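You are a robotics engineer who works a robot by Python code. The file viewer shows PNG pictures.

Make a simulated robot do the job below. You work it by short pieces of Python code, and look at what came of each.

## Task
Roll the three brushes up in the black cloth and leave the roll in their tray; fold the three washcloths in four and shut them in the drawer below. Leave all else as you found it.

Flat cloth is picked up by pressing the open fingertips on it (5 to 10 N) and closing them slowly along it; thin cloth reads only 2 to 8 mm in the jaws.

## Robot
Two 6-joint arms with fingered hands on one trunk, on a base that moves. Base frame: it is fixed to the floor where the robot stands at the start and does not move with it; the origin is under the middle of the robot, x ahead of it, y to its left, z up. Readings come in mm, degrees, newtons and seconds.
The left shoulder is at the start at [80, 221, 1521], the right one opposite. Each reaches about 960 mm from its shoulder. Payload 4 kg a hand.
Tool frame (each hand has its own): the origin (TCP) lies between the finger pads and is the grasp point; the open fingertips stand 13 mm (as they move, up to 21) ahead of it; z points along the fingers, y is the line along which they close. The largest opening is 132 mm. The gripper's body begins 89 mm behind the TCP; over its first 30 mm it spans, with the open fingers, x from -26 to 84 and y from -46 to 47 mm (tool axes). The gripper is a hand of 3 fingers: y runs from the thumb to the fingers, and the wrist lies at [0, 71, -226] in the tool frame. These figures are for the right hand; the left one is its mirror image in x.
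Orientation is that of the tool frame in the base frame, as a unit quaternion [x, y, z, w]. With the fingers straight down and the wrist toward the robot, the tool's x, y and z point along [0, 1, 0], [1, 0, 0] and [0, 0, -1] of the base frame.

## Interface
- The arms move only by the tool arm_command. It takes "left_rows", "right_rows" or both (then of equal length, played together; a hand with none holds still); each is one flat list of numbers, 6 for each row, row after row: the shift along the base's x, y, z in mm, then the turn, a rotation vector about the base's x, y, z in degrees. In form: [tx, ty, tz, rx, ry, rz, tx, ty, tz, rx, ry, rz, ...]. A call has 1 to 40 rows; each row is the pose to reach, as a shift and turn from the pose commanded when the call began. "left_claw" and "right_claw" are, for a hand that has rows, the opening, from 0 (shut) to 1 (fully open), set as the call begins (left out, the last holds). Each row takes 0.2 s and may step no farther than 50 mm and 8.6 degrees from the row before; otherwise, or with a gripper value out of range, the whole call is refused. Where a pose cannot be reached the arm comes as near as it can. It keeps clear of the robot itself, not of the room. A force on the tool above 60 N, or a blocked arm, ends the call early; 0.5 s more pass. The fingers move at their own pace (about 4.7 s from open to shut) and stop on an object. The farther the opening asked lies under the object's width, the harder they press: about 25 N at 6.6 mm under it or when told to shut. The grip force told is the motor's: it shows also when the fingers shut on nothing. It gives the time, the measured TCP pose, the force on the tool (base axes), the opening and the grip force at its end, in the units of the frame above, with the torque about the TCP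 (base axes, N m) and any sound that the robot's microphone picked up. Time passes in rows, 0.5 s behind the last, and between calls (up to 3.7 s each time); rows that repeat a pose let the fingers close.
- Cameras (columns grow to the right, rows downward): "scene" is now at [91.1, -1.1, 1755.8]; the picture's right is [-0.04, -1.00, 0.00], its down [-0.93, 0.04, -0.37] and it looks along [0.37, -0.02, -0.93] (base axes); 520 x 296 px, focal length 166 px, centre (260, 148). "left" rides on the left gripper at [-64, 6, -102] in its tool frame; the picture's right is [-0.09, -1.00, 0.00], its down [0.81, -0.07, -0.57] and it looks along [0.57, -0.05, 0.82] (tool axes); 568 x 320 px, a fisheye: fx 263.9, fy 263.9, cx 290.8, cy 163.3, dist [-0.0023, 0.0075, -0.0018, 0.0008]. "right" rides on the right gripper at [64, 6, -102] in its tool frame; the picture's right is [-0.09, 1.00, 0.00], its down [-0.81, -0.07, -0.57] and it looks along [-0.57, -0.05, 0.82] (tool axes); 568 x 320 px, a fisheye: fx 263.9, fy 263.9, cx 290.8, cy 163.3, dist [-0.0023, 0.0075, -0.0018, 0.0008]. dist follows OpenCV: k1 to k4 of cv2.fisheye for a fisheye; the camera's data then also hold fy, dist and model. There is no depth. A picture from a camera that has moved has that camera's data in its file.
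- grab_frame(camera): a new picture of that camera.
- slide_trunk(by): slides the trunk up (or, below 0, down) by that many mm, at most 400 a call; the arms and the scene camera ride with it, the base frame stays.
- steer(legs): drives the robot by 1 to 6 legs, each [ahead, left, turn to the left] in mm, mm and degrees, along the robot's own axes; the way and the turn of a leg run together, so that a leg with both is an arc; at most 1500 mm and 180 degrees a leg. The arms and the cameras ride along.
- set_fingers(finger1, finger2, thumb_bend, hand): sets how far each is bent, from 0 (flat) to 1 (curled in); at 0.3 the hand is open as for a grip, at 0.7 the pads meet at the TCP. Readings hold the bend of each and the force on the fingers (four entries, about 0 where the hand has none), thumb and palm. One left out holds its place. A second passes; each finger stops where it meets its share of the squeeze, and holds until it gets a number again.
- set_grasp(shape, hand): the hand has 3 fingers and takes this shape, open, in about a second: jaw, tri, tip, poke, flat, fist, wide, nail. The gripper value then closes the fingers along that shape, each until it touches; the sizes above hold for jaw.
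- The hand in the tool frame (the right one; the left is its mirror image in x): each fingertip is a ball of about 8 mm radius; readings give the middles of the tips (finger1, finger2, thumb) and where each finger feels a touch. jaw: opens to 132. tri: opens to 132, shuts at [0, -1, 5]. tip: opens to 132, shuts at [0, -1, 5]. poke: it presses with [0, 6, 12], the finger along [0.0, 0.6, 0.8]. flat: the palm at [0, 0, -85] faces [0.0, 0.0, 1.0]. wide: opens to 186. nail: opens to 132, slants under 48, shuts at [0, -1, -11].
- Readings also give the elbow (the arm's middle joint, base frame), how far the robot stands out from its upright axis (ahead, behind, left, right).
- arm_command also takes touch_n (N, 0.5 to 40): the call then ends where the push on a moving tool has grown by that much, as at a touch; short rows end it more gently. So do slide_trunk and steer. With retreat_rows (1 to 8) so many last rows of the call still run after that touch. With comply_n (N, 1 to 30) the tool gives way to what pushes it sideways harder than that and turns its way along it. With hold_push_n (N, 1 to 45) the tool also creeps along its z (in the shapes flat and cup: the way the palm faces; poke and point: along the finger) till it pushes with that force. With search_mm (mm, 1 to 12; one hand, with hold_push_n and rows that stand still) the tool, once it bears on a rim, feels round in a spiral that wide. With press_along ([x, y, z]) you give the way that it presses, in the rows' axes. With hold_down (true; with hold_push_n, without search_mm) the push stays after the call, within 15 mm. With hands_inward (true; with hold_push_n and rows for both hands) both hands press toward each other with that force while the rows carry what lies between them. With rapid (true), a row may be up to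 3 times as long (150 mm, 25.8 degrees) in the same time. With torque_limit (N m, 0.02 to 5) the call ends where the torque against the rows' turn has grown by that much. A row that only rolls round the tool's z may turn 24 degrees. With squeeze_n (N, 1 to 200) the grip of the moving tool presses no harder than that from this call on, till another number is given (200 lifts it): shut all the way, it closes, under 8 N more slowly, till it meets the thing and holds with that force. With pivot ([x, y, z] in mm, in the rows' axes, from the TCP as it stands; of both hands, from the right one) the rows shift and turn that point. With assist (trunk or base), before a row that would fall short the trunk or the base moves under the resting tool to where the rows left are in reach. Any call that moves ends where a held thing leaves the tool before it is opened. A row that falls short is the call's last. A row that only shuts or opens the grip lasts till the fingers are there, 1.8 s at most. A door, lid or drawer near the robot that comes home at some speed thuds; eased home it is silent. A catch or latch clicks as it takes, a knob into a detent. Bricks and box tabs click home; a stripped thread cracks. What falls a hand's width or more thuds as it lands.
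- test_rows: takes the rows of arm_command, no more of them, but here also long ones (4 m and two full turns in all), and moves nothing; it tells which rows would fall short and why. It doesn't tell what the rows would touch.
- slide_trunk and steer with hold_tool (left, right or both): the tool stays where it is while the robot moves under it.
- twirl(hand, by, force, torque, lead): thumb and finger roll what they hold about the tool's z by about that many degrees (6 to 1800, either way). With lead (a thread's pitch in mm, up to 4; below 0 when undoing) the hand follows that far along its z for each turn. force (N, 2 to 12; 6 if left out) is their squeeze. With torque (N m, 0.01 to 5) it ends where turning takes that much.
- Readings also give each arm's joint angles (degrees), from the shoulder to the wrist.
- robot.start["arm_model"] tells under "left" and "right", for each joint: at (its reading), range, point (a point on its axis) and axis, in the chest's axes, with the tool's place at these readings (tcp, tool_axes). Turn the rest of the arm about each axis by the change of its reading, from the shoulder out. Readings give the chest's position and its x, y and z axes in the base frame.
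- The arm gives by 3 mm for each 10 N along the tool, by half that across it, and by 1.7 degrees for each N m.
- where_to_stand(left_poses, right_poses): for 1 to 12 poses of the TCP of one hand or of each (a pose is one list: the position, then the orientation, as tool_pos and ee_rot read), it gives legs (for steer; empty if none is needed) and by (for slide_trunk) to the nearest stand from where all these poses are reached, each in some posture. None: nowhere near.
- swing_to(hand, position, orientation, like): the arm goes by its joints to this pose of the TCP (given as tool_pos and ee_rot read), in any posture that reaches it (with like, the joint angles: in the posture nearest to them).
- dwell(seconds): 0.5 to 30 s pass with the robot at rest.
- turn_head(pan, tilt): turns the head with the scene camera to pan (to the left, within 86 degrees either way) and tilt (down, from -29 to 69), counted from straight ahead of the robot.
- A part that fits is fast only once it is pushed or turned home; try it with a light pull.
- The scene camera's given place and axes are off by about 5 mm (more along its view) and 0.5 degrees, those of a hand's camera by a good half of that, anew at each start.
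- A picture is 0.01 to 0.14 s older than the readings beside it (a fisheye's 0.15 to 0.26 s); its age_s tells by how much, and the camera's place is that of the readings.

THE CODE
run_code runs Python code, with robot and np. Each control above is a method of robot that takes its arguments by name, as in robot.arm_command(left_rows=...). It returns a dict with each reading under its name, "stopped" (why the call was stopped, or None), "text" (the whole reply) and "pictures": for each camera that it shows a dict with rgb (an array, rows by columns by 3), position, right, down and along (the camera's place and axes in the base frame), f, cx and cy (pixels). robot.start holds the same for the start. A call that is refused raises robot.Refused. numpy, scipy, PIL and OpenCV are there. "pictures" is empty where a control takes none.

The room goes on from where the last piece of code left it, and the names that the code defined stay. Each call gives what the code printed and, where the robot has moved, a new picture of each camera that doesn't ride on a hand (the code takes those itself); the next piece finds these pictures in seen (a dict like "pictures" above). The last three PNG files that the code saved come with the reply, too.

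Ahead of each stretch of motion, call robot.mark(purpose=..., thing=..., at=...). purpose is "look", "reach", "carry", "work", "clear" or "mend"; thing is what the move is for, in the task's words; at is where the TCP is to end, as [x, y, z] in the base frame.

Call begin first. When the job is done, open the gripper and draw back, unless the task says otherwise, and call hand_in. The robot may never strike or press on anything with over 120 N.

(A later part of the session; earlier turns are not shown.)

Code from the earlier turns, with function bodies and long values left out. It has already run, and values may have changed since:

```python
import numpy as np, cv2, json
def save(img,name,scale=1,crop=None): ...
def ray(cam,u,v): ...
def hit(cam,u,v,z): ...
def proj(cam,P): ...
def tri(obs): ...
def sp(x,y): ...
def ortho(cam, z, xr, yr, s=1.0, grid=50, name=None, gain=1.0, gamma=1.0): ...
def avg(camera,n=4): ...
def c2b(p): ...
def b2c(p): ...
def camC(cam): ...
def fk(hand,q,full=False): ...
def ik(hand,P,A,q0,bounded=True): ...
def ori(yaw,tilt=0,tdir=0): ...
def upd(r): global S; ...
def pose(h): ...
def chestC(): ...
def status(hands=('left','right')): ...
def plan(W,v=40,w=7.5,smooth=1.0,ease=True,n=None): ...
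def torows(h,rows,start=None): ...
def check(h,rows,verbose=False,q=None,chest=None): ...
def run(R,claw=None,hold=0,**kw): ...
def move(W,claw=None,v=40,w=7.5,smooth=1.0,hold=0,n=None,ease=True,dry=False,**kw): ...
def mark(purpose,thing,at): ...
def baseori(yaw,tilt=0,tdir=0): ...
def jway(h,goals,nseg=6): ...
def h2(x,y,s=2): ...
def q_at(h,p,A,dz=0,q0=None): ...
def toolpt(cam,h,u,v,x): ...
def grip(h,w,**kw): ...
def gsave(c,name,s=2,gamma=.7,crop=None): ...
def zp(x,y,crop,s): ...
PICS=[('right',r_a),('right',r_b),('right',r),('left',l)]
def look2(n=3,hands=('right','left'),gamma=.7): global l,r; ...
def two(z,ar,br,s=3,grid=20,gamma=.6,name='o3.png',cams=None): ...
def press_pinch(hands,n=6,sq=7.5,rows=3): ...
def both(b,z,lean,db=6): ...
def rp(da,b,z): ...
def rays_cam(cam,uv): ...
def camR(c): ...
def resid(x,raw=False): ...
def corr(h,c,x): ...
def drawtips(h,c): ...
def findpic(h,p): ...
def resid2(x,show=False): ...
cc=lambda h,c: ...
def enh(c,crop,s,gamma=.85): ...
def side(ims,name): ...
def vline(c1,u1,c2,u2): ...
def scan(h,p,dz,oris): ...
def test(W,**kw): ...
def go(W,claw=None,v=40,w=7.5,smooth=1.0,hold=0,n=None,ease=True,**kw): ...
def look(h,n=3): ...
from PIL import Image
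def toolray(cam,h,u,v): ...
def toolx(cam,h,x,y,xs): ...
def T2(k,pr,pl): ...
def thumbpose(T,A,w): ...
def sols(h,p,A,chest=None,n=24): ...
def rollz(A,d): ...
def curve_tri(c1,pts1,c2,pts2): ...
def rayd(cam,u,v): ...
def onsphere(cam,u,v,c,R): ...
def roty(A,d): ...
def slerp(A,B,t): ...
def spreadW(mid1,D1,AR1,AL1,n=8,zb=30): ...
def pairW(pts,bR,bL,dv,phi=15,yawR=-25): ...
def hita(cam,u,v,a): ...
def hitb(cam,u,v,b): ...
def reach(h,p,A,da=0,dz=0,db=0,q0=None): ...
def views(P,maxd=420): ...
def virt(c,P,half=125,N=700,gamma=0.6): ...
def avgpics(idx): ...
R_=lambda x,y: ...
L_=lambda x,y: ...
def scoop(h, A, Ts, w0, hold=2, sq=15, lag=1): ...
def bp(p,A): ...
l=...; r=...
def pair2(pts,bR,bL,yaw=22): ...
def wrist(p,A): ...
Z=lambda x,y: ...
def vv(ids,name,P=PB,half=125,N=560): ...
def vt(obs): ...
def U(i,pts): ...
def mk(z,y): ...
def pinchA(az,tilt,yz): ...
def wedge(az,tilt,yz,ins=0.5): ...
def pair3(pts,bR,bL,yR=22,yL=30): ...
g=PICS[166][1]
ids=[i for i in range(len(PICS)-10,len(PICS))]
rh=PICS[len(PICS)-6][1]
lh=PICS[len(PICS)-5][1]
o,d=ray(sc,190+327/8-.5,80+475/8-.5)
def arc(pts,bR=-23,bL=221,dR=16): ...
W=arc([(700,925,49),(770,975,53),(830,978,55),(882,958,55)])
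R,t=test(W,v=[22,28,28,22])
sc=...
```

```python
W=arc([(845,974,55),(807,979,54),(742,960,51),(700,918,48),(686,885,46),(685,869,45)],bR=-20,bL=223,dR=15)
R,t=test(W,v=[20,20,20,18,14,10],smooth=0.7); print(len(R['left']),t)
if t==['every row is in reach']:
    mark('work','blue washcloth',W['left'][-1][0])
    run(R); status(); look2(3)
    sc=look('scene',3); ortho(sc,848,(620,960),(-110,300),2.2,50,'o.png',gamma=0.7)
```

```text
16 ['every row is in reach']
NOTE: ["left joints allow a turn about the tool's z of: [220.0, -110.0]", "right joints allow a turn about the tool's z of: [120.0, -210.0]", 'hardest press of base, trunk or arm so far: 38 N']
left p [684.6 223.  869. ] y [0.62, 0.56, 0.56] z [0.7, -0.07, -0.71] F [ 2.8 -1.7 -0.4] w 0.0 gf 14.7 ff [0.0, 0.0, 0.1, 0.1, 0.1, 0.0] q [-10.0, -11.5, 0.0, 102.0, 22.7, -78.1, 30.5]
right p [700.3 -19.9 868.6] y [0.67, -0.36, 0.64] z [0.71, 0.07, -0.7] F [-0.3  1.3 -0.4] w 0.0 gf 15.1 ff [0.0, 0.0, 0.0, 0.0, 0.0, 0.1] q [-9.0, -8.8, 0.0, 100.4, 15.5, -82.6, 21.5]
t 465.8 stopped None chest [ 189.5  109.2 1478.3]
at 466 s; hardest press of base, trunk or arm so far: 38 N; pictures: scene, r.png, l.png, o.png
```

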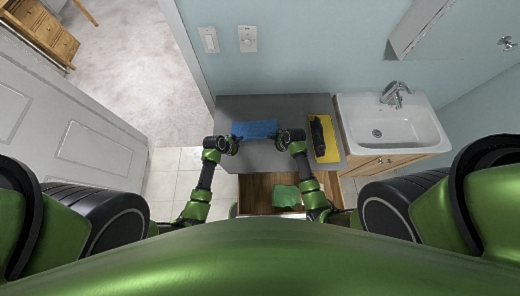

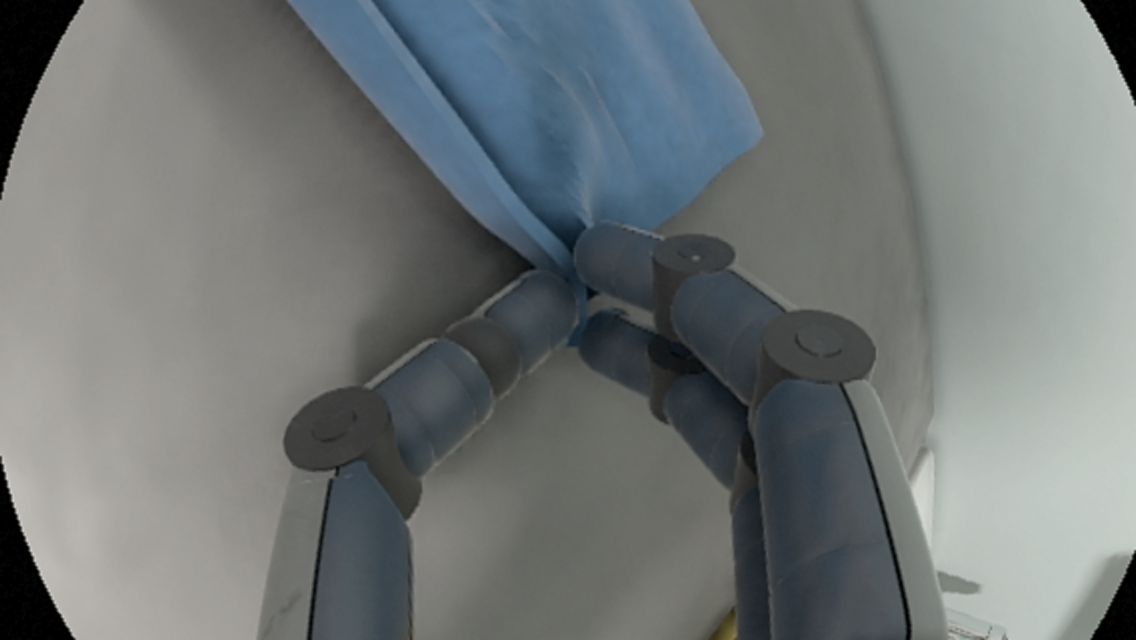

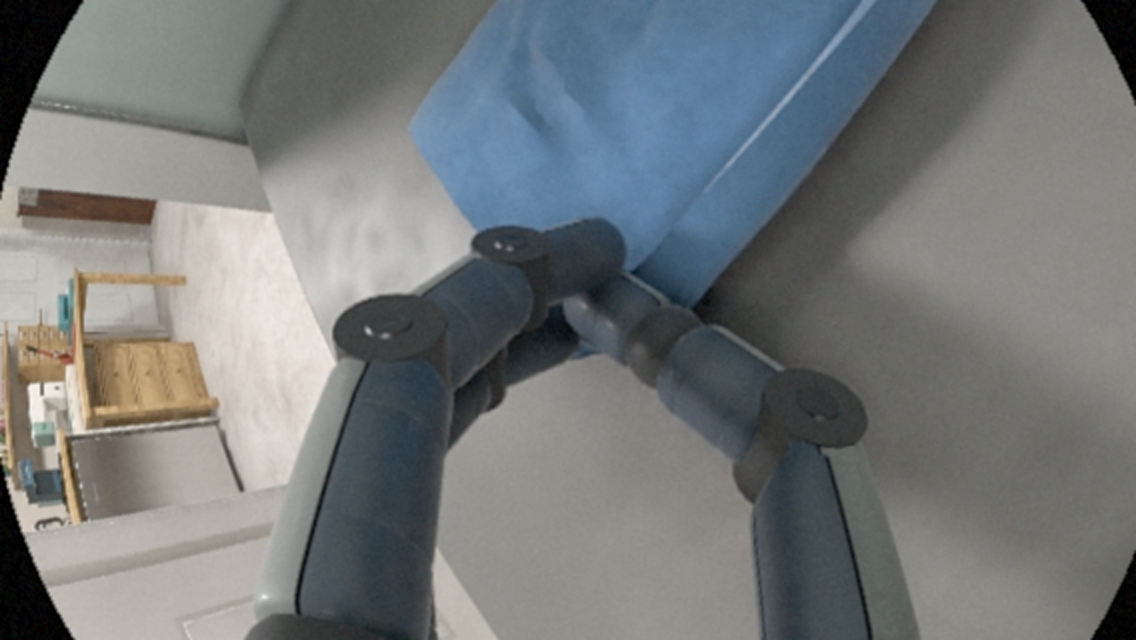

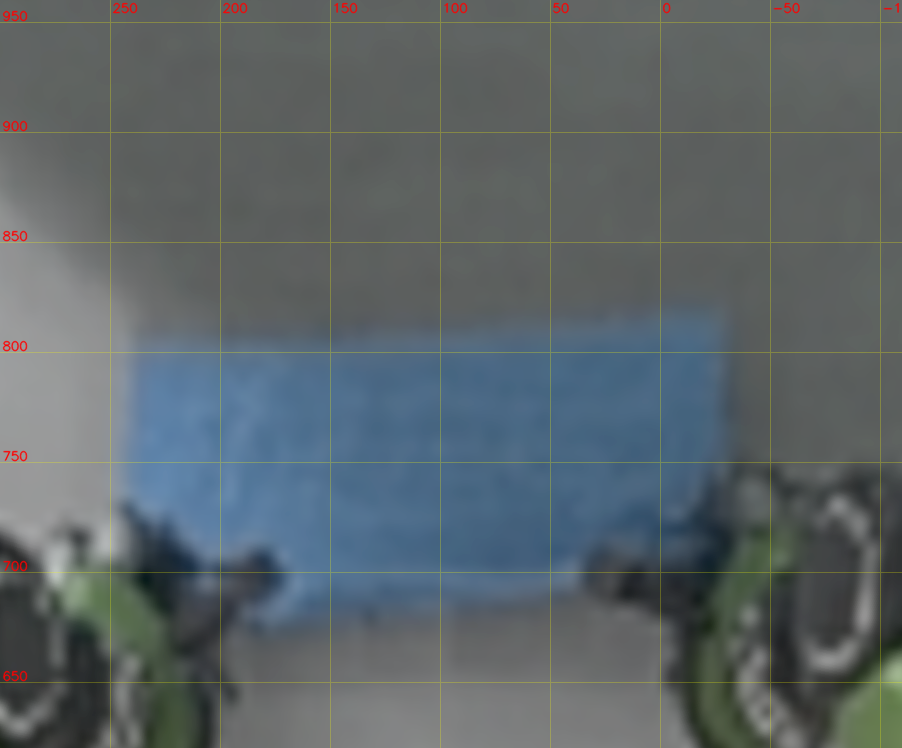

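```python
for i in (167,168,169,170,171,172): print(i,np.round(PICS[i][1]['pose'][0]),np.round(PICS[i][1]['pose'][1].T,2).tolist())
cp,cA=chestC()
q=None
for p,A in [((745,105,950),ori(-90,0,0)),((745,105,862),ori(-90,0,0)),((735,105,1015),ori(-90,0,0)),((560,140,1000),ori(-90,5,90)),((400,160,950),ori(-90,9,90)),((388,162,828),ori(-90,9,90)),((388,110,765),ori(-90,25,90)),((388,62,723),ori(-90,38,90))]:
    for da,db,dz in [(0,0,0),(-25,0,0),(-25,60,0)]:
        print(p,(da,db,dz),reach('right',np.array(p,float),A,da=da,db=db,dz=dz,q0=[0,0,0,100,40,-90,100]),end=' | ')
    print(np.round(wrist(np.array(p,float),A)))
```

```text
167 [728.  10. 950.] [[-1.0, -0.02, -0.0], [-0.02, 1.0, 0.0], [0.0, 0.0, -1.0]]
168 [723.  17. 859.] [[-1.0, -0.01, -0.0], [-0.01, 1.0, -0.0], [0.0, -0.0, -1.0]]
169 [ 714.   15. 1014.] [[-0.99, -0.0, -0.1], [-0.0, 1.0, -0.0], [0.1, -0.0, -0.99]]
170 [ 384. -113.  828.] [[-1.0, 0.0, -0.0], [0.0, 0.99, -0.15], [0.0, -0.15, -0.99]]
171 [387.  -5. 724.] [[-1.0, -0.01, -0.01], [0.0, 0.71, -0.71], [0.01, -0.71, -0.71]]
172 [402. -10. 900.] [[-1.0, -0.01, -0.08], [-0.0, 0.99, -0.12], [0.08, -0.12, -0.99]]
(745, 105, 950) (0, 0, 0) (array([-17.,  19.,   0.,  84.,  38., -89., 111.]), 0.0) | (745, 105, 950) (-25, 0, 0) (array([-16.,  23.,   0.,  78.,  38., -88., 109.]), 0.0) | (745, 105, 950) (-25, 60, 0) (array([-10.,  21.,   0.,  81.,  39., -93., 105.]), 0.0) | [ 745.   34. 1176.]
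(745, 105, 862) (0, 0, 0) (array([-17.,  19.,   0.,  69.,  39., -78., 102.]), 0.0) | (745, 105, 862) (-25, 0, 0) (array([-16.,  24.,   0.,  62.,  39., -76., 100.]), 0.0) | (745, 105, 862) (-25, 60, 0) (array([-10.,  21.,   0.,  66.,  40., -82.,  96.]), 0.0) | [ 745.   34. 1088.]
(735, 105, 1015) (0, 0, 0) (array([-17.,  20.,   0.,  94.,  38., -98., 118.]), 0.0) | (735, 105, 1015) (-25, 0, 0) (array([-17.,  23.,   0.,  89.,  38., -97., 116.]), 0.0) | (735, 105, 1015) (-25, 60, 0) (array([ -10.,   21.,    0.,   92.,   40., -101.,  112.]), 0.0) | [ 735.   34. 1241.]
(560, 140, 1000) (0, 0, 0) (array([-29.,  -4.,   0., 120.,  38., -90., 128.]), 0.0) | (560, 140, 1000) (-25, 0, 0) (array([-27.,  -1.,   0., 117.,  39., -91., 127.]), 0.0) | (560, 140, 1000) (-25, 60, 0) (array([-18.,  -4.,   0., 120.,  43., -97., 121.]), 0.0) | [ 560.   50. 1219.]
(400, 160, 950) (0, 0, 0) (array([-52., -26.,   0., 128.,  31., -64., 138.]), 0.0) | (400, 160, 950) (-25, 0, 0) (array([-47., -23.,   0., 127.,  34., -68., 134.]), 0.0) | (400, 160, 950) (-25, 60, 0) (array([-34., -30.,   0., 131.,  41., -73., 122.]), 0.0) | [ 400.   55. 1162.]
(388, 162, 828) (0, 0, 0) (array([-54., -25.,   0., 108.,  38., -46., 127.]), 0.0) | (388, 162, 828) (-25, 0, 0) (array([-49., -23.,   0., 106.,  40., -50., 122.]), 0.0) | (388, 162, 828) (-25, 60, 0) (array([-37., -29.,   0., 110.,  46., -56., 109.]), 0.0) | [ 388.   57. 1040.]
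(388, 110, 765) (0, 0, 0) (array([-27., -29.,   0.,  91.,  77., -55.,  72.]), 0.0) | (388, 110, 765) (-25, 0, 0) (array([-23., -26.,   0.,  90.,  75., -59.,  73.]), 0.0) | (388, 110, 765) (-25, 60, 0) (array([ -1., -28.,   0.,  91.,  68., -78.,  66.]), 0.0) | [388. -50. 940.]
(388, 62, 723) (0, 0, 0) (array([ 10., -22.,   0.,  69.,  75., -89.,  47.]), 0.0) | (388, 62, 723) (-25, 0, 0) (array([  8., -19.,   0.,  68.,  76., -88.,  48.]), 0.0) | (388, 62, 723) (-25, 60, 0) (array([  29.,  -16.,    0.,   66.,   61., -103.,   43.]), 0.0) | [ 388. -133.  857.]
at 466 s; hardest press of base, trunk or arm so far: 38 N; pictures: none, as the robot has not moved
```

```python
pl,Al=pose('left'); pr,Ar=pose('right')
mark('work','blue washcloth',pl+[-18,1,-3])
go({'left':[(pl+[-18,1,-3],Al)],'right':[(pr+[-17,0,-3],Ar)]},n=3)
look2(2)
status()
```

```text
NOTE: ["left joints allow a turn about the tool's z of: [220.0, -100.0]", "right joints allow a turn about the tool's z of: [120.0, -210.0]", 'hardest press of base, trunk or arm so far: 38 N']
left p [667.2 224.1 866.3] y [0.62, 0.56, 0.56] z [0.7, -0.07, -0.71] F [ 2.7 -2.1 -0.2] w 0.0 gf 14.7 ff [0.0, 0.0, 0.0, 0.0, 0.1, 0.0] q [-10.4, -14.0, 0.0, 103.8, 22.7, -77.3, 30.6]
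right p [683.5 -19.8 865.4] y [0.67, -0.36, 0.64] z [0.71, 0.07, -0.7] F [ 0.2  1.4 -1. ] w 0.0 gf 14.5 ff [0.0, 0.0, 0.0, 0.0, 0.1, 0.0] q [-9.5, -11.2, 0.0, 102.1, 15.5, -81.8, 21.8]
t 467.2 stopped None chest [ 189.4  109.2 1478.3]
at 467 s; hardest press of base, trunk or arm so far: 38 N; pictures: scene, r.png, l.png
```

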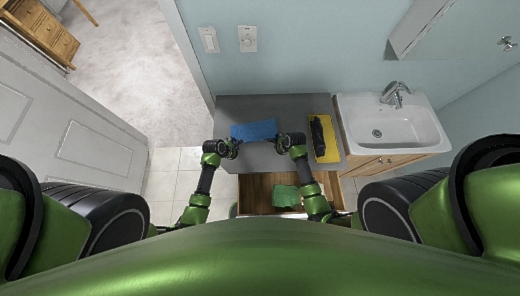

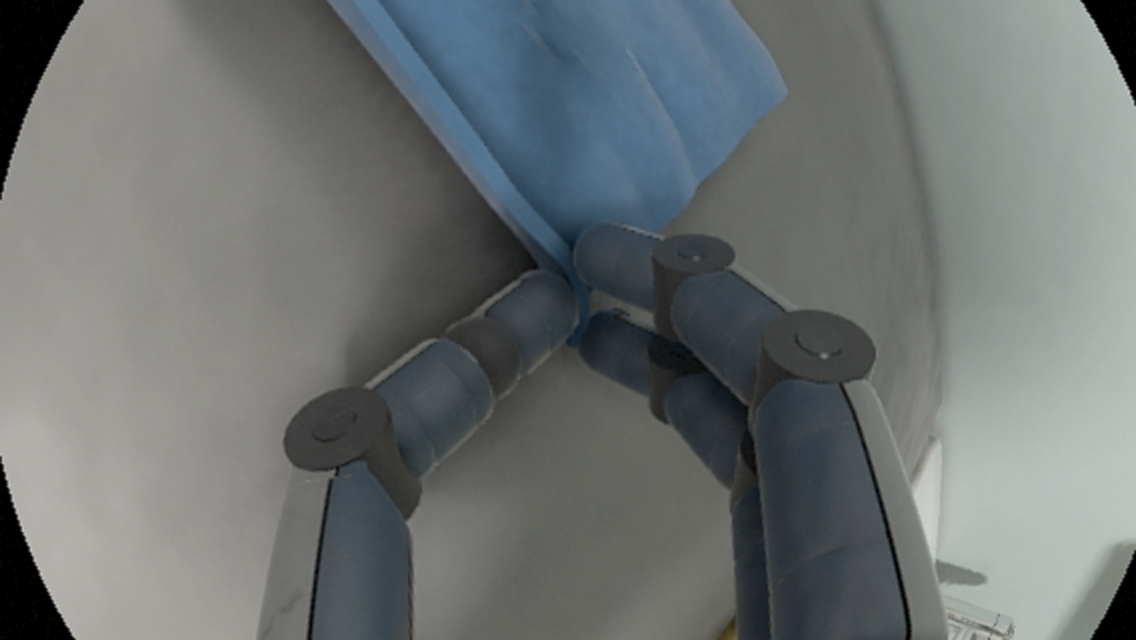

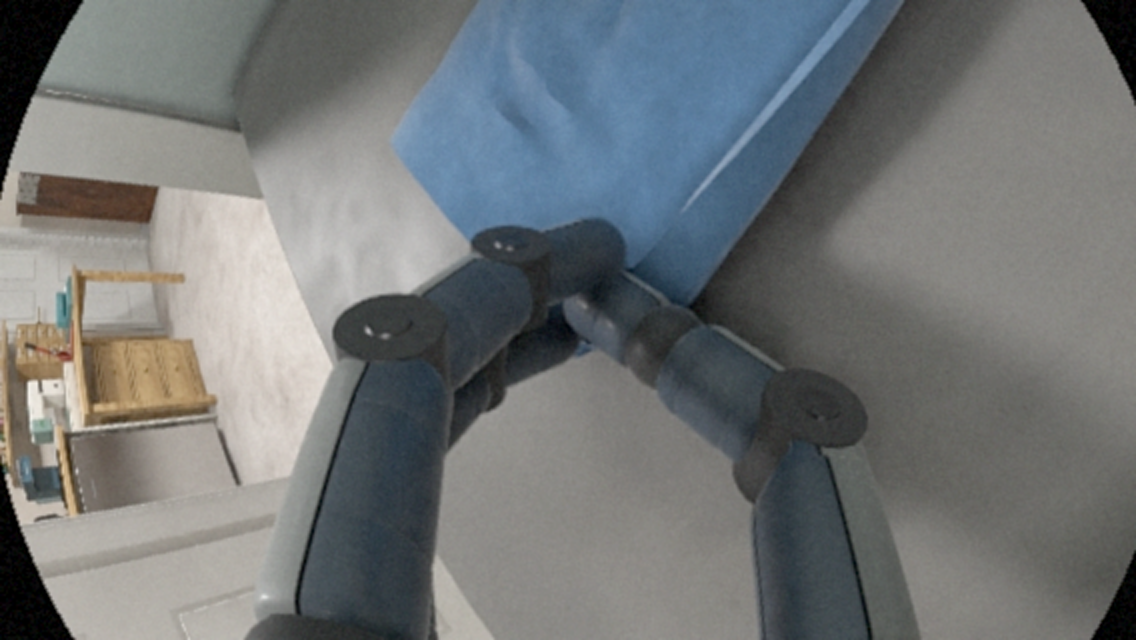

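```python
print(hit(l,393/2,148/2,850),hit(PICS[-3][1],410/2,130/2,850),hit(r,787/2,92/2,850))
pl,Al=pose('left'); pr,Ar=pose('right')
mark('clear','blue washcloth',pl+[-60,50,40])
Rl=[(pl+d,Al) for d in ([0,0,0],[-1,1,1],[-3,3,1.5],[-8,8,2],[-18,16,3],[-32,26,6])]
Rr=[(pr+d,Ar) for d in ([0,0,0],[-1,-1,1],[-3,-2,1.5],[-8,-6,2],[-18,-12,3],[-32,-20,6])]
Rl+= [(pl+d,Al) for d in ([-45,42,22],[-55,62,50],[-60,75,75])]
Rr+= [(pr+d,Ar) for d in ([-42,-26,22],[-45,-26,48],[-42,-20,70])]
run({'left':Rl,'right':Rr},claw={'left':24,'right':24})
status(); look2(2)
sc=look('scene',3); ortho(sc,848,(620,960),(-110,300),2.2,50,'o.png',gamma=0.7)
```

```text
[778.8 253.1 850. ] [796.9 243.2 850. ] [831. -19. 850.]
NOTE: ["left joints allow a turn about the tool's z of: [200.0, -30.0]", "right joints allow a turn about the tool's z of: [130.0, -210.0]", 'hardest press of base, trunk or arm so far: 38 N']
left p [606.5 298.5 941.2] y [0.62, 0.56, 0.56] z [0.7, -0.07, -0.71] F [ 2.7 -0.5 -1.5] w 23.5 gf 0.1 ff [0.1, 0.0, 0.0, 0.0, 0.0, 0.1] q [6.0, -24.2, 0.0, 123.9, 25.1, -93.0, 19.5]
right p [641.1 -40.6 935. ] y [0.67, -0.36, 0.64] z [0.71, 0.07, -0.7] F [-0.1  0.8 -1.7] w 25.2 gf 0.1 ff [0.2, 0.1, 0.1, 0.1, 0.0, 0.0] q [-6.5, -18.1, 0.0, 119.3, 15.8, -92.7, 21.8]
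t 470.8 stopped None chest [ 188.8  109.4 1478.2]
at 471 s; hardest press of base, trunk or arm so far: 38 N; pictures: scene, r.png, l.png, o.png
```

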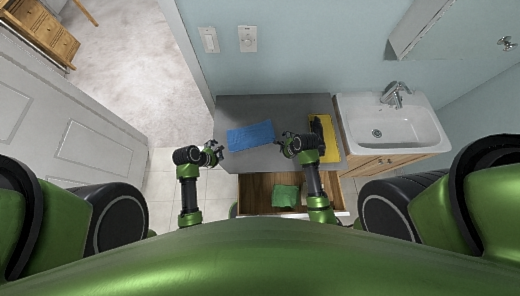

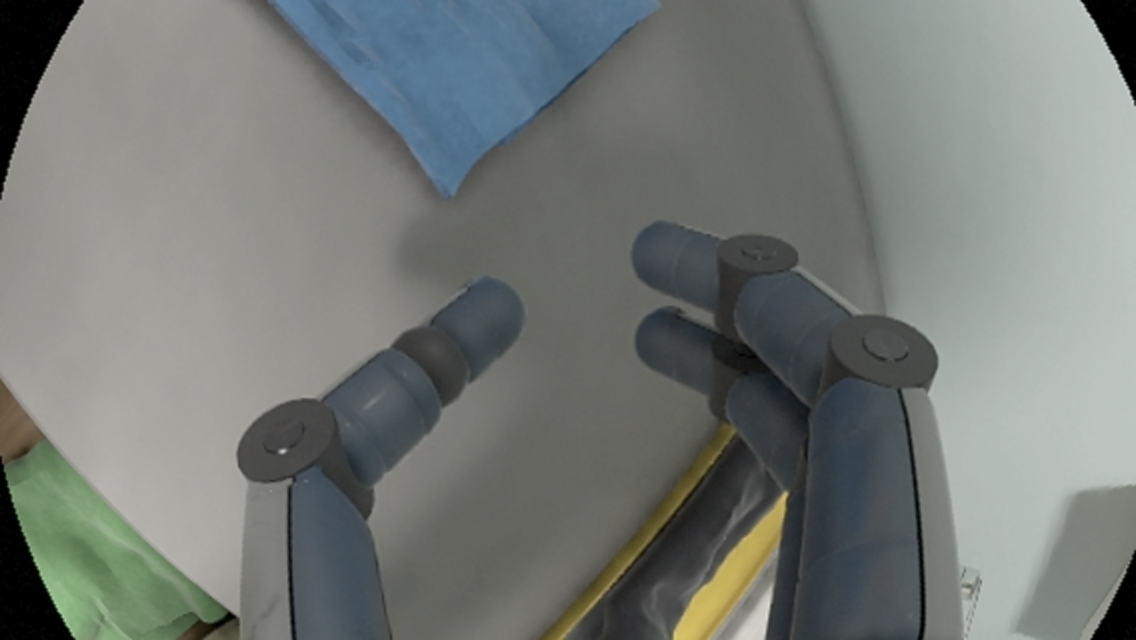

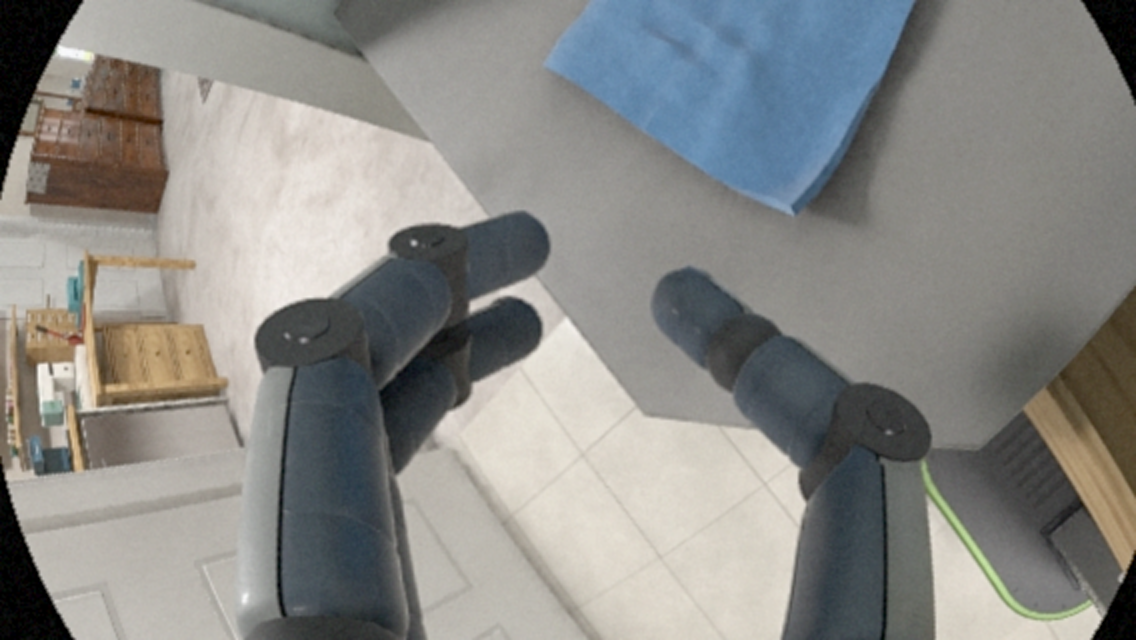

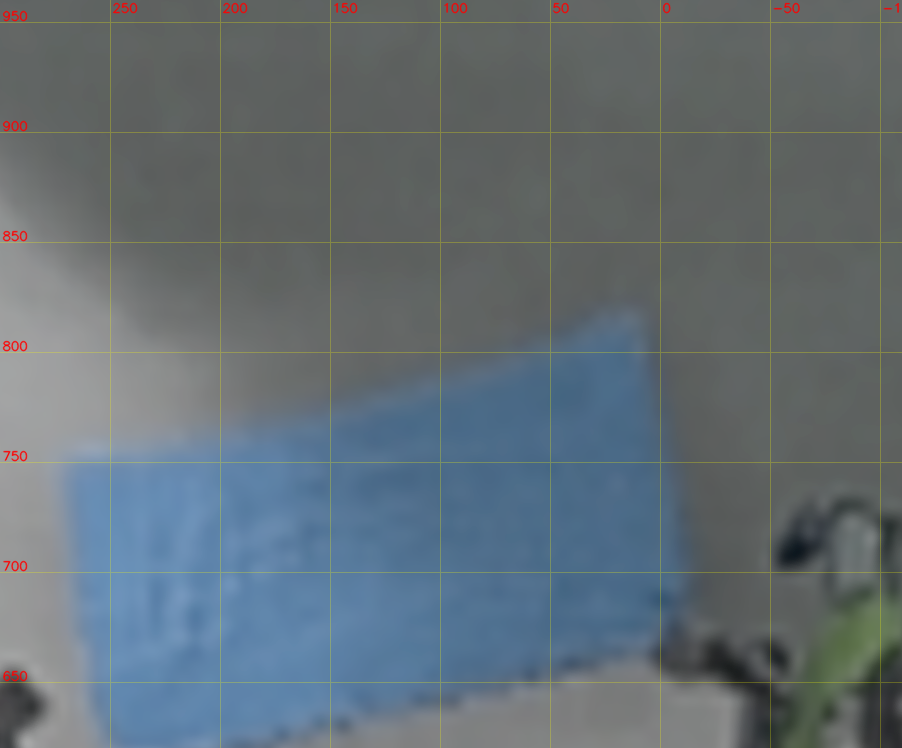

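```python
look2(3)
ortho(sc,848,(570,860),(-60,320),2.4,50,'o.png',gamma=0.7)
a_=ortho(l,848,(570,860),(120,320),2.4,50,None,gamma=0.7); b_=ortho(r,848,(570,860),(-60,140),2.4,50,None,gamma=0.7)
side([a_,b_],'a.png')
FL=hit(l,545/2,63/2,848); NL=hit(l,795/2,212/2,848); FR=hit(r,660/2,5/2,848); NR=hit(r,450/2,196/2,846)
print(FL,NL,FR,NR)
side([enh(l,(250,0,480,130),4,0.8),enh(r,(120,0,350,130),4,0.8)],'b.png')
```

```text
[752.9 272.4 848. ] [610.2 248.1 848. ] [824.2  13.6 848. ] [667.9 -15.4 846. ]
at 471 s; hardest press of base, trunk or arm so far: 38 N; pictures: o.png, a.png, b.png
```

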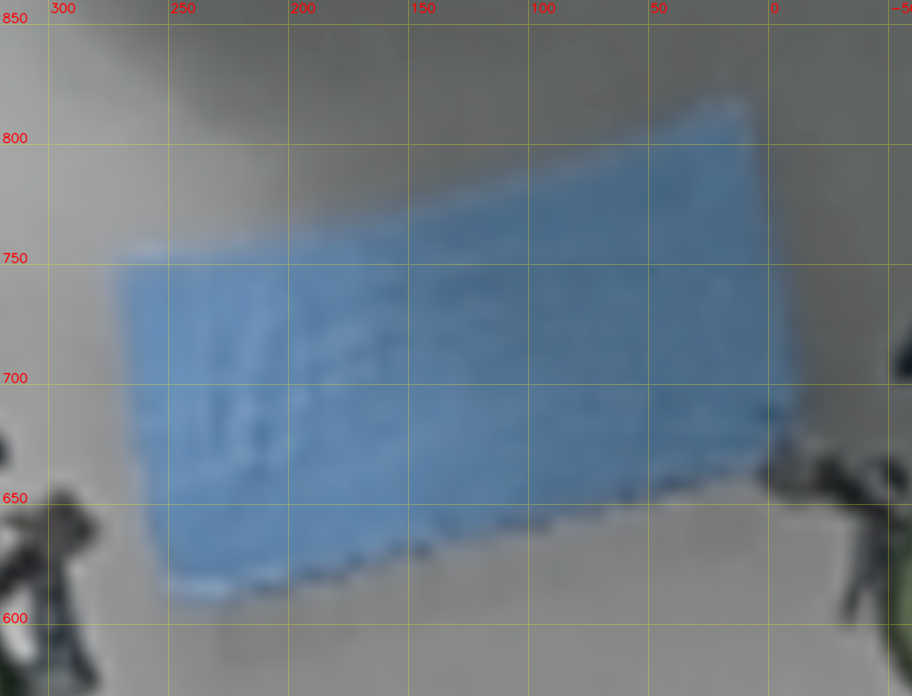

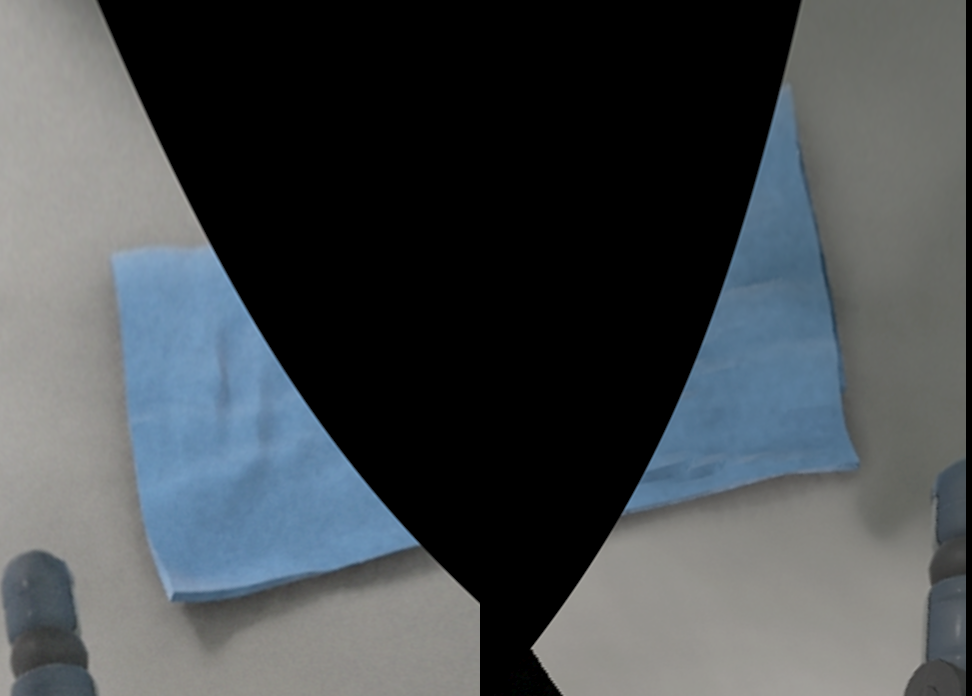

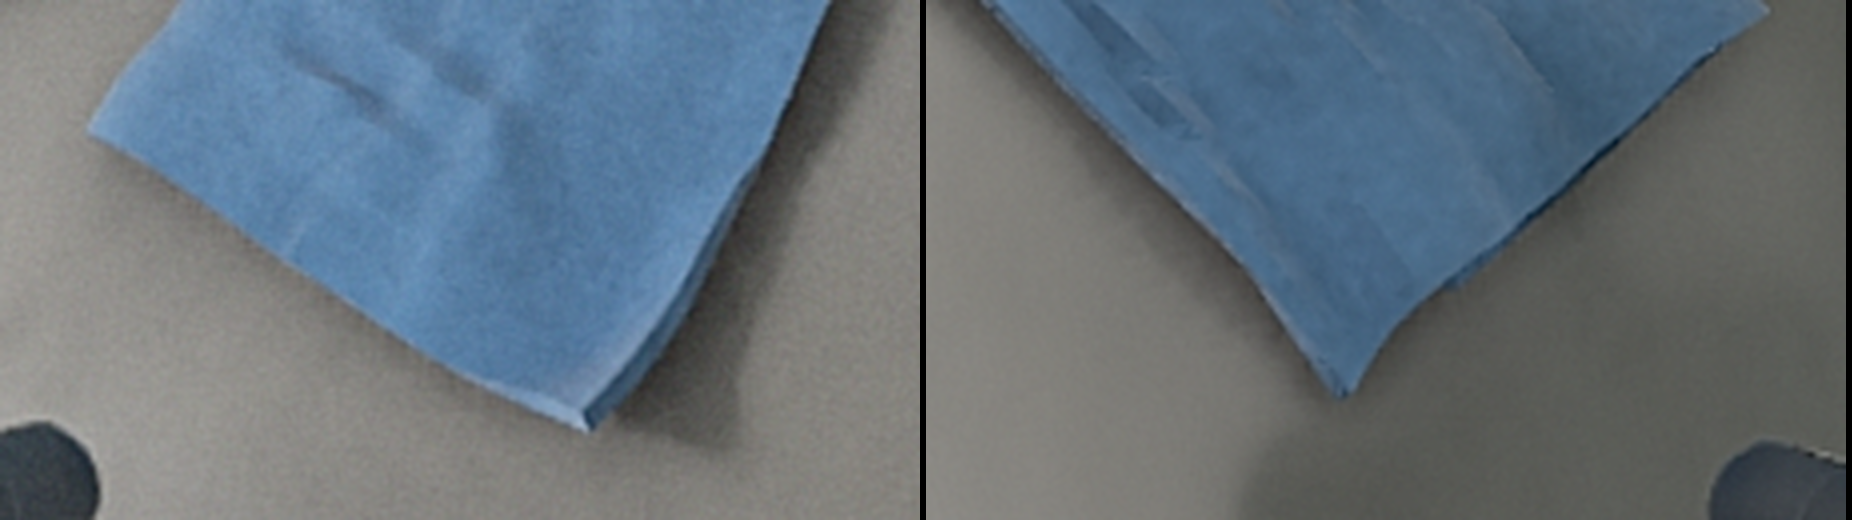

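```python
AP=ori(-76,0,0); PP=np.array([707,130,864.])
W={'right':[((690,70,960),slerp(pose('right')[1],AP,0.6)),(PP+[0,0,80],AP)]}
R,t=test(W,v=40); print(len(R['right']),t)
if t==['every row is in reach']:
    mark('reach','blue washcloth',PP)
    run(R,claw={'right':72}); status(['right']); look2(3,('right',))
    ortho(r,848,(570,860),(-60,320),2.4,50,'o.png',gamma=0.7)
```

```text
11 ['every row is in reach']
NOTE: ["right joints allow a turn about the tool's z of: [60.0, -30.0]", 'hardest press of base, trunk or arm so far: 38 N']
right p [707.4 130.8 944.1] y [0.24, -0.97, -0.0] z [-0.01, 0.0, -1.0] F [-0.2 -0.5  0. ] w 71.9 gf 0.0 ff [0.1, 0.0, 0.1, 0.0, 0.0, 0.1] q [-20.7, 17.1, 0.0, 85.7, 40.0, -95.9, 103.6]
t 473.5 stopped None chest [ 189.9  109.8 1478.3]
at 474 s; hardest press of base, trunk or arm so far: 38 N; pictures: scene, r.png, o.png
```

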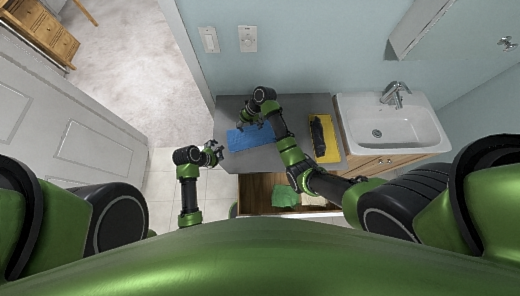

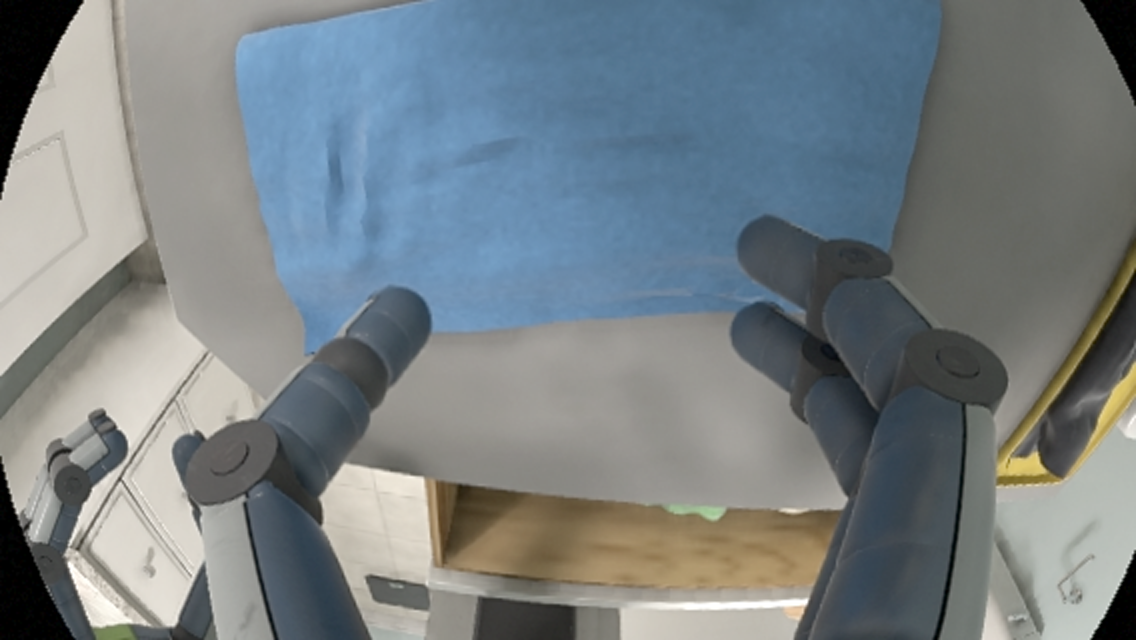

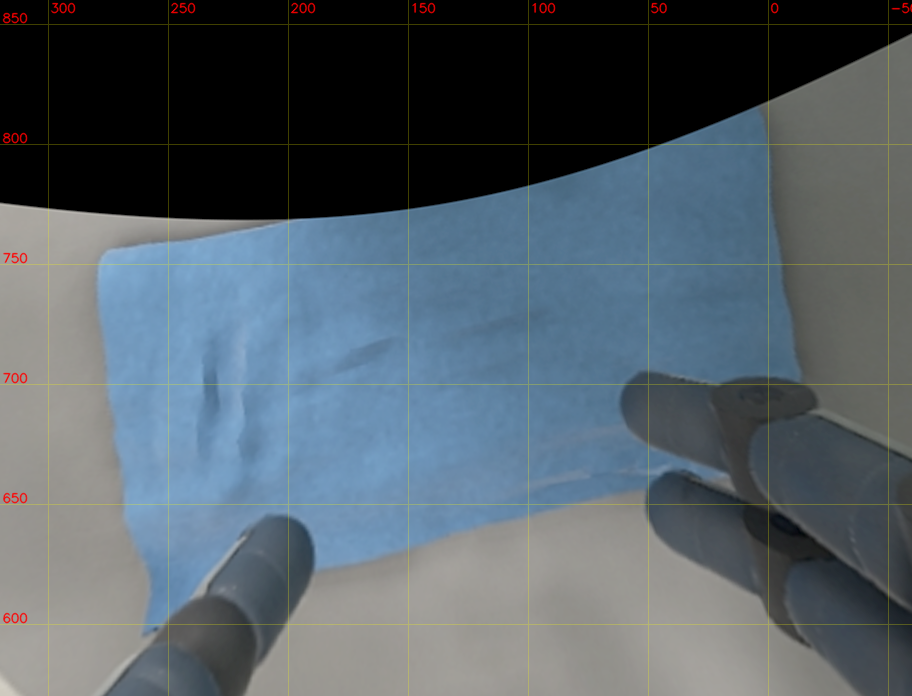

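```python
PP=np.array([708,133,864.]); AP=ori(-77.5,0,0)
go({'right':[(PP+[0,0,20],AP),(PP,AP)]},v=[30,12])
press_pinch(['right'],n=7)
status(['right']); look2(3,('right',))
```

```text
NOTE: ["right joints allow a turn about the tool's z of: [60.0, -70.0]", 'hardest press of base, trunk or arm so far: 38 N']
NOTE: ['left_mean force: [2.41, 1.03, -1.05]', 'right_mean force: [-0.25, -0.16, 1.8]', "right joints allow a turn about the tool's z of: [60.0, -80.0]", 'hardest press of base, trunk or arm so far: 38 N']
NOTE: ['left_mean force: [2.52, 0.9, -0.79]', 'right_mean force: [0.13, -1.15, 6.25]', "right joints allow a turn about the tool's z of: [60.0, -80.0]", 'hardest press of base, trunk or arm so far: 38 N']
right [708.5 132.5 859. ] w 8.1 gf 7.1 [[12.0, 5.3, 5.2], [-12.5, 6.6, 5.7], [-0.2, -18.6, 3.8]]
right p [708.5 132.5 859. ] y [0.22, -0.98, 0.0] z [0.01, -0.0, -1.0] F [-0.9 -1.7  7.7] w 8.1 gf 7.1 ff [0.0, 0.0, 0.0, 0.0, 0.1, 0.0] q [-21.1, 16.9, 0.0, 71.9, 39.6, -83.4, 95.5]
t 481.4 stopped None chest [ 188.9  109.6 1478.3]
at 481 s; hardest press of base, trunk or arm so far: 38 N; pictures: scene, r.png
```

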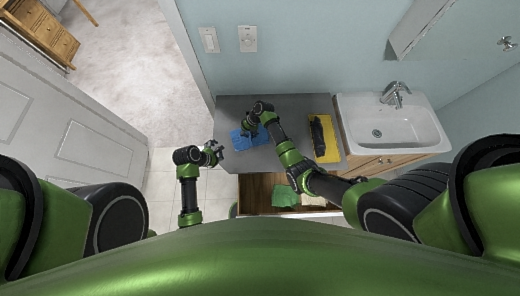

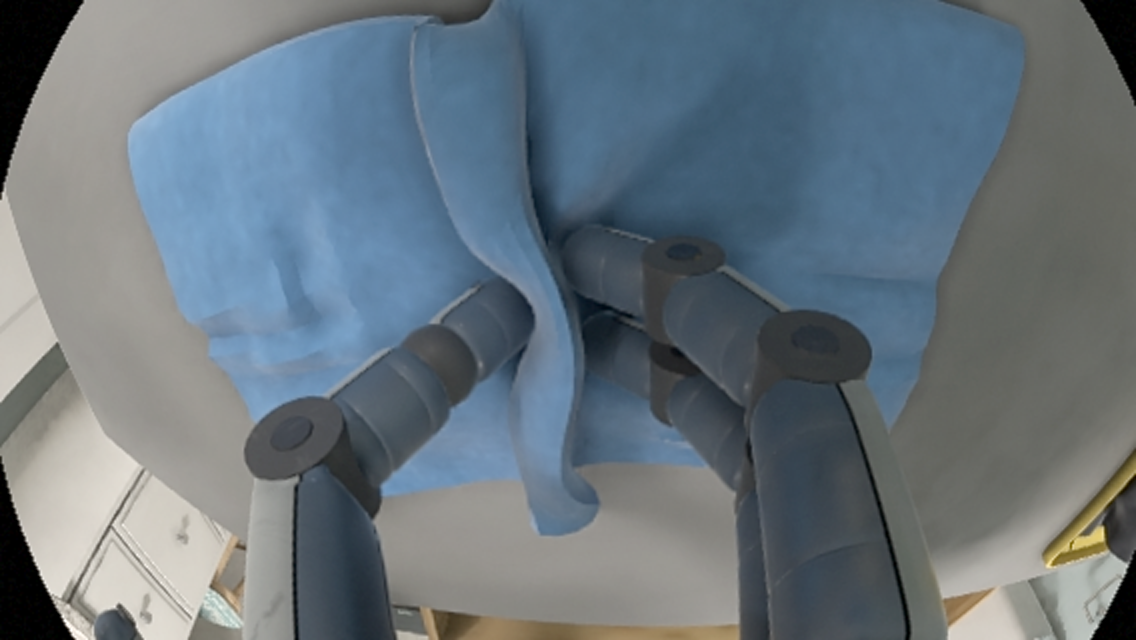

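```python
p,A=pose('right')
mark('work','blue washcloth',(700,135,1012))
W={'right':[(p+[0,0,25],A),((705,134,960),A),((698,136,1012),ori(-82,3,0))]}
go(W,v=[12,25,25],squeeze_n=18)
status(['right']); look2(3)
```

```text
NOTE: ["right joints allow a turn about the tool's z of: [60.0, -30.0]", 'hardest press of base, trunk or arm so far: 38 N']
right p [ 697.6  136.1 1009. ] y [0.13, -0.99, 0.01] z [0.05, -0.0, -1.0] F [-0.4  0.3 -1.1] w 8.1 gf 18.5 ff [0.0, 0.1, 0.0, 0.1, 0.1, 0.0] q [-22.5, 15.3, 0.0, 99.6, 37.8, -98.1, 115.0]
t 483.9 stopped None chest [ 189.9  109.9 1478.2]
at 485 s; hardest press of base, trunk or arm so far: 38 N; pictures: scene, r.png, l.png
```

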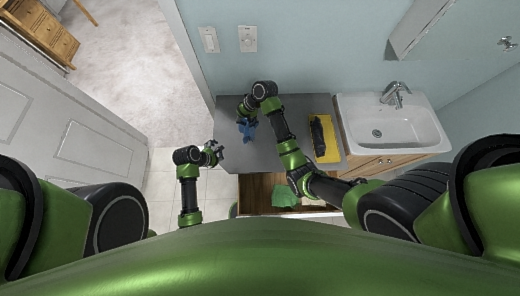

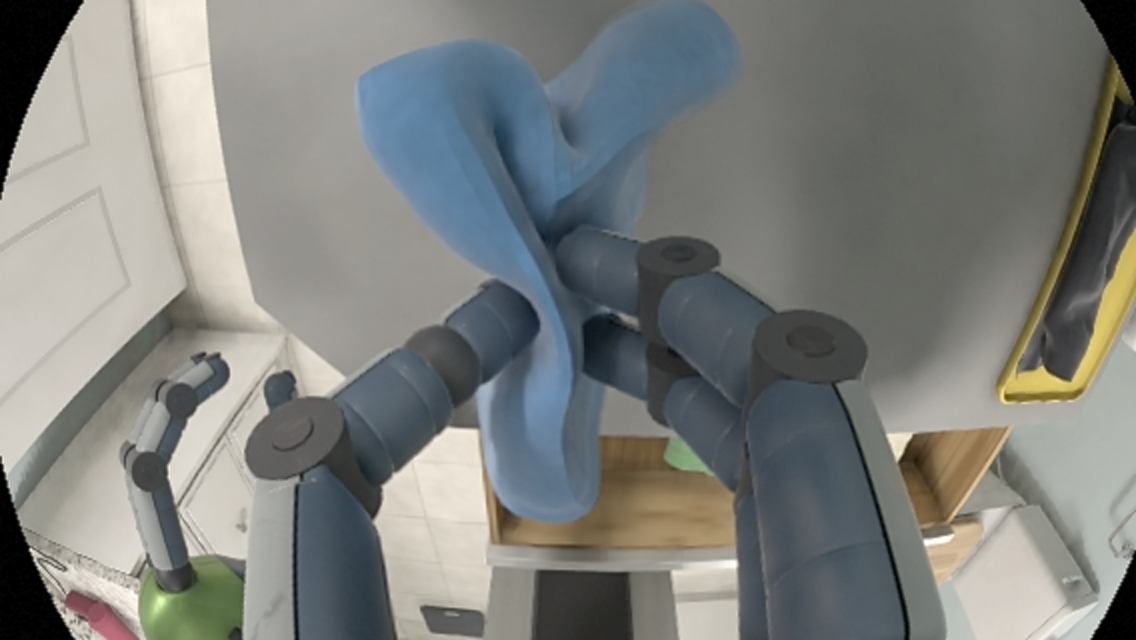

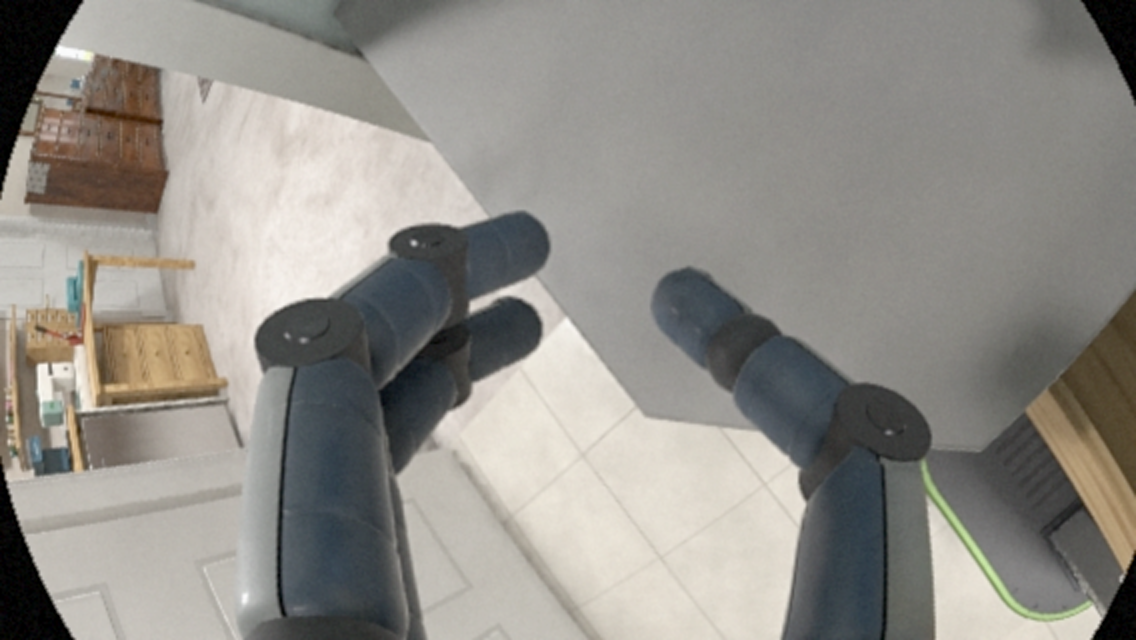

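```python
look2(3,('right',))
sc=look('scene',5); Image.fromarray(enh(sc,(215,95,285,160),12,0.7)).save('s.png')
side([enh(r,(160,0,400,280),3,0.9),enh(PICS[169][1],(170,0,410,280),3,0.7)],'a.png')
```

```text
at 486 s; hardest press of base, trunk or arm so far: 38 N; pictures: r.png, s.png, a.png
```

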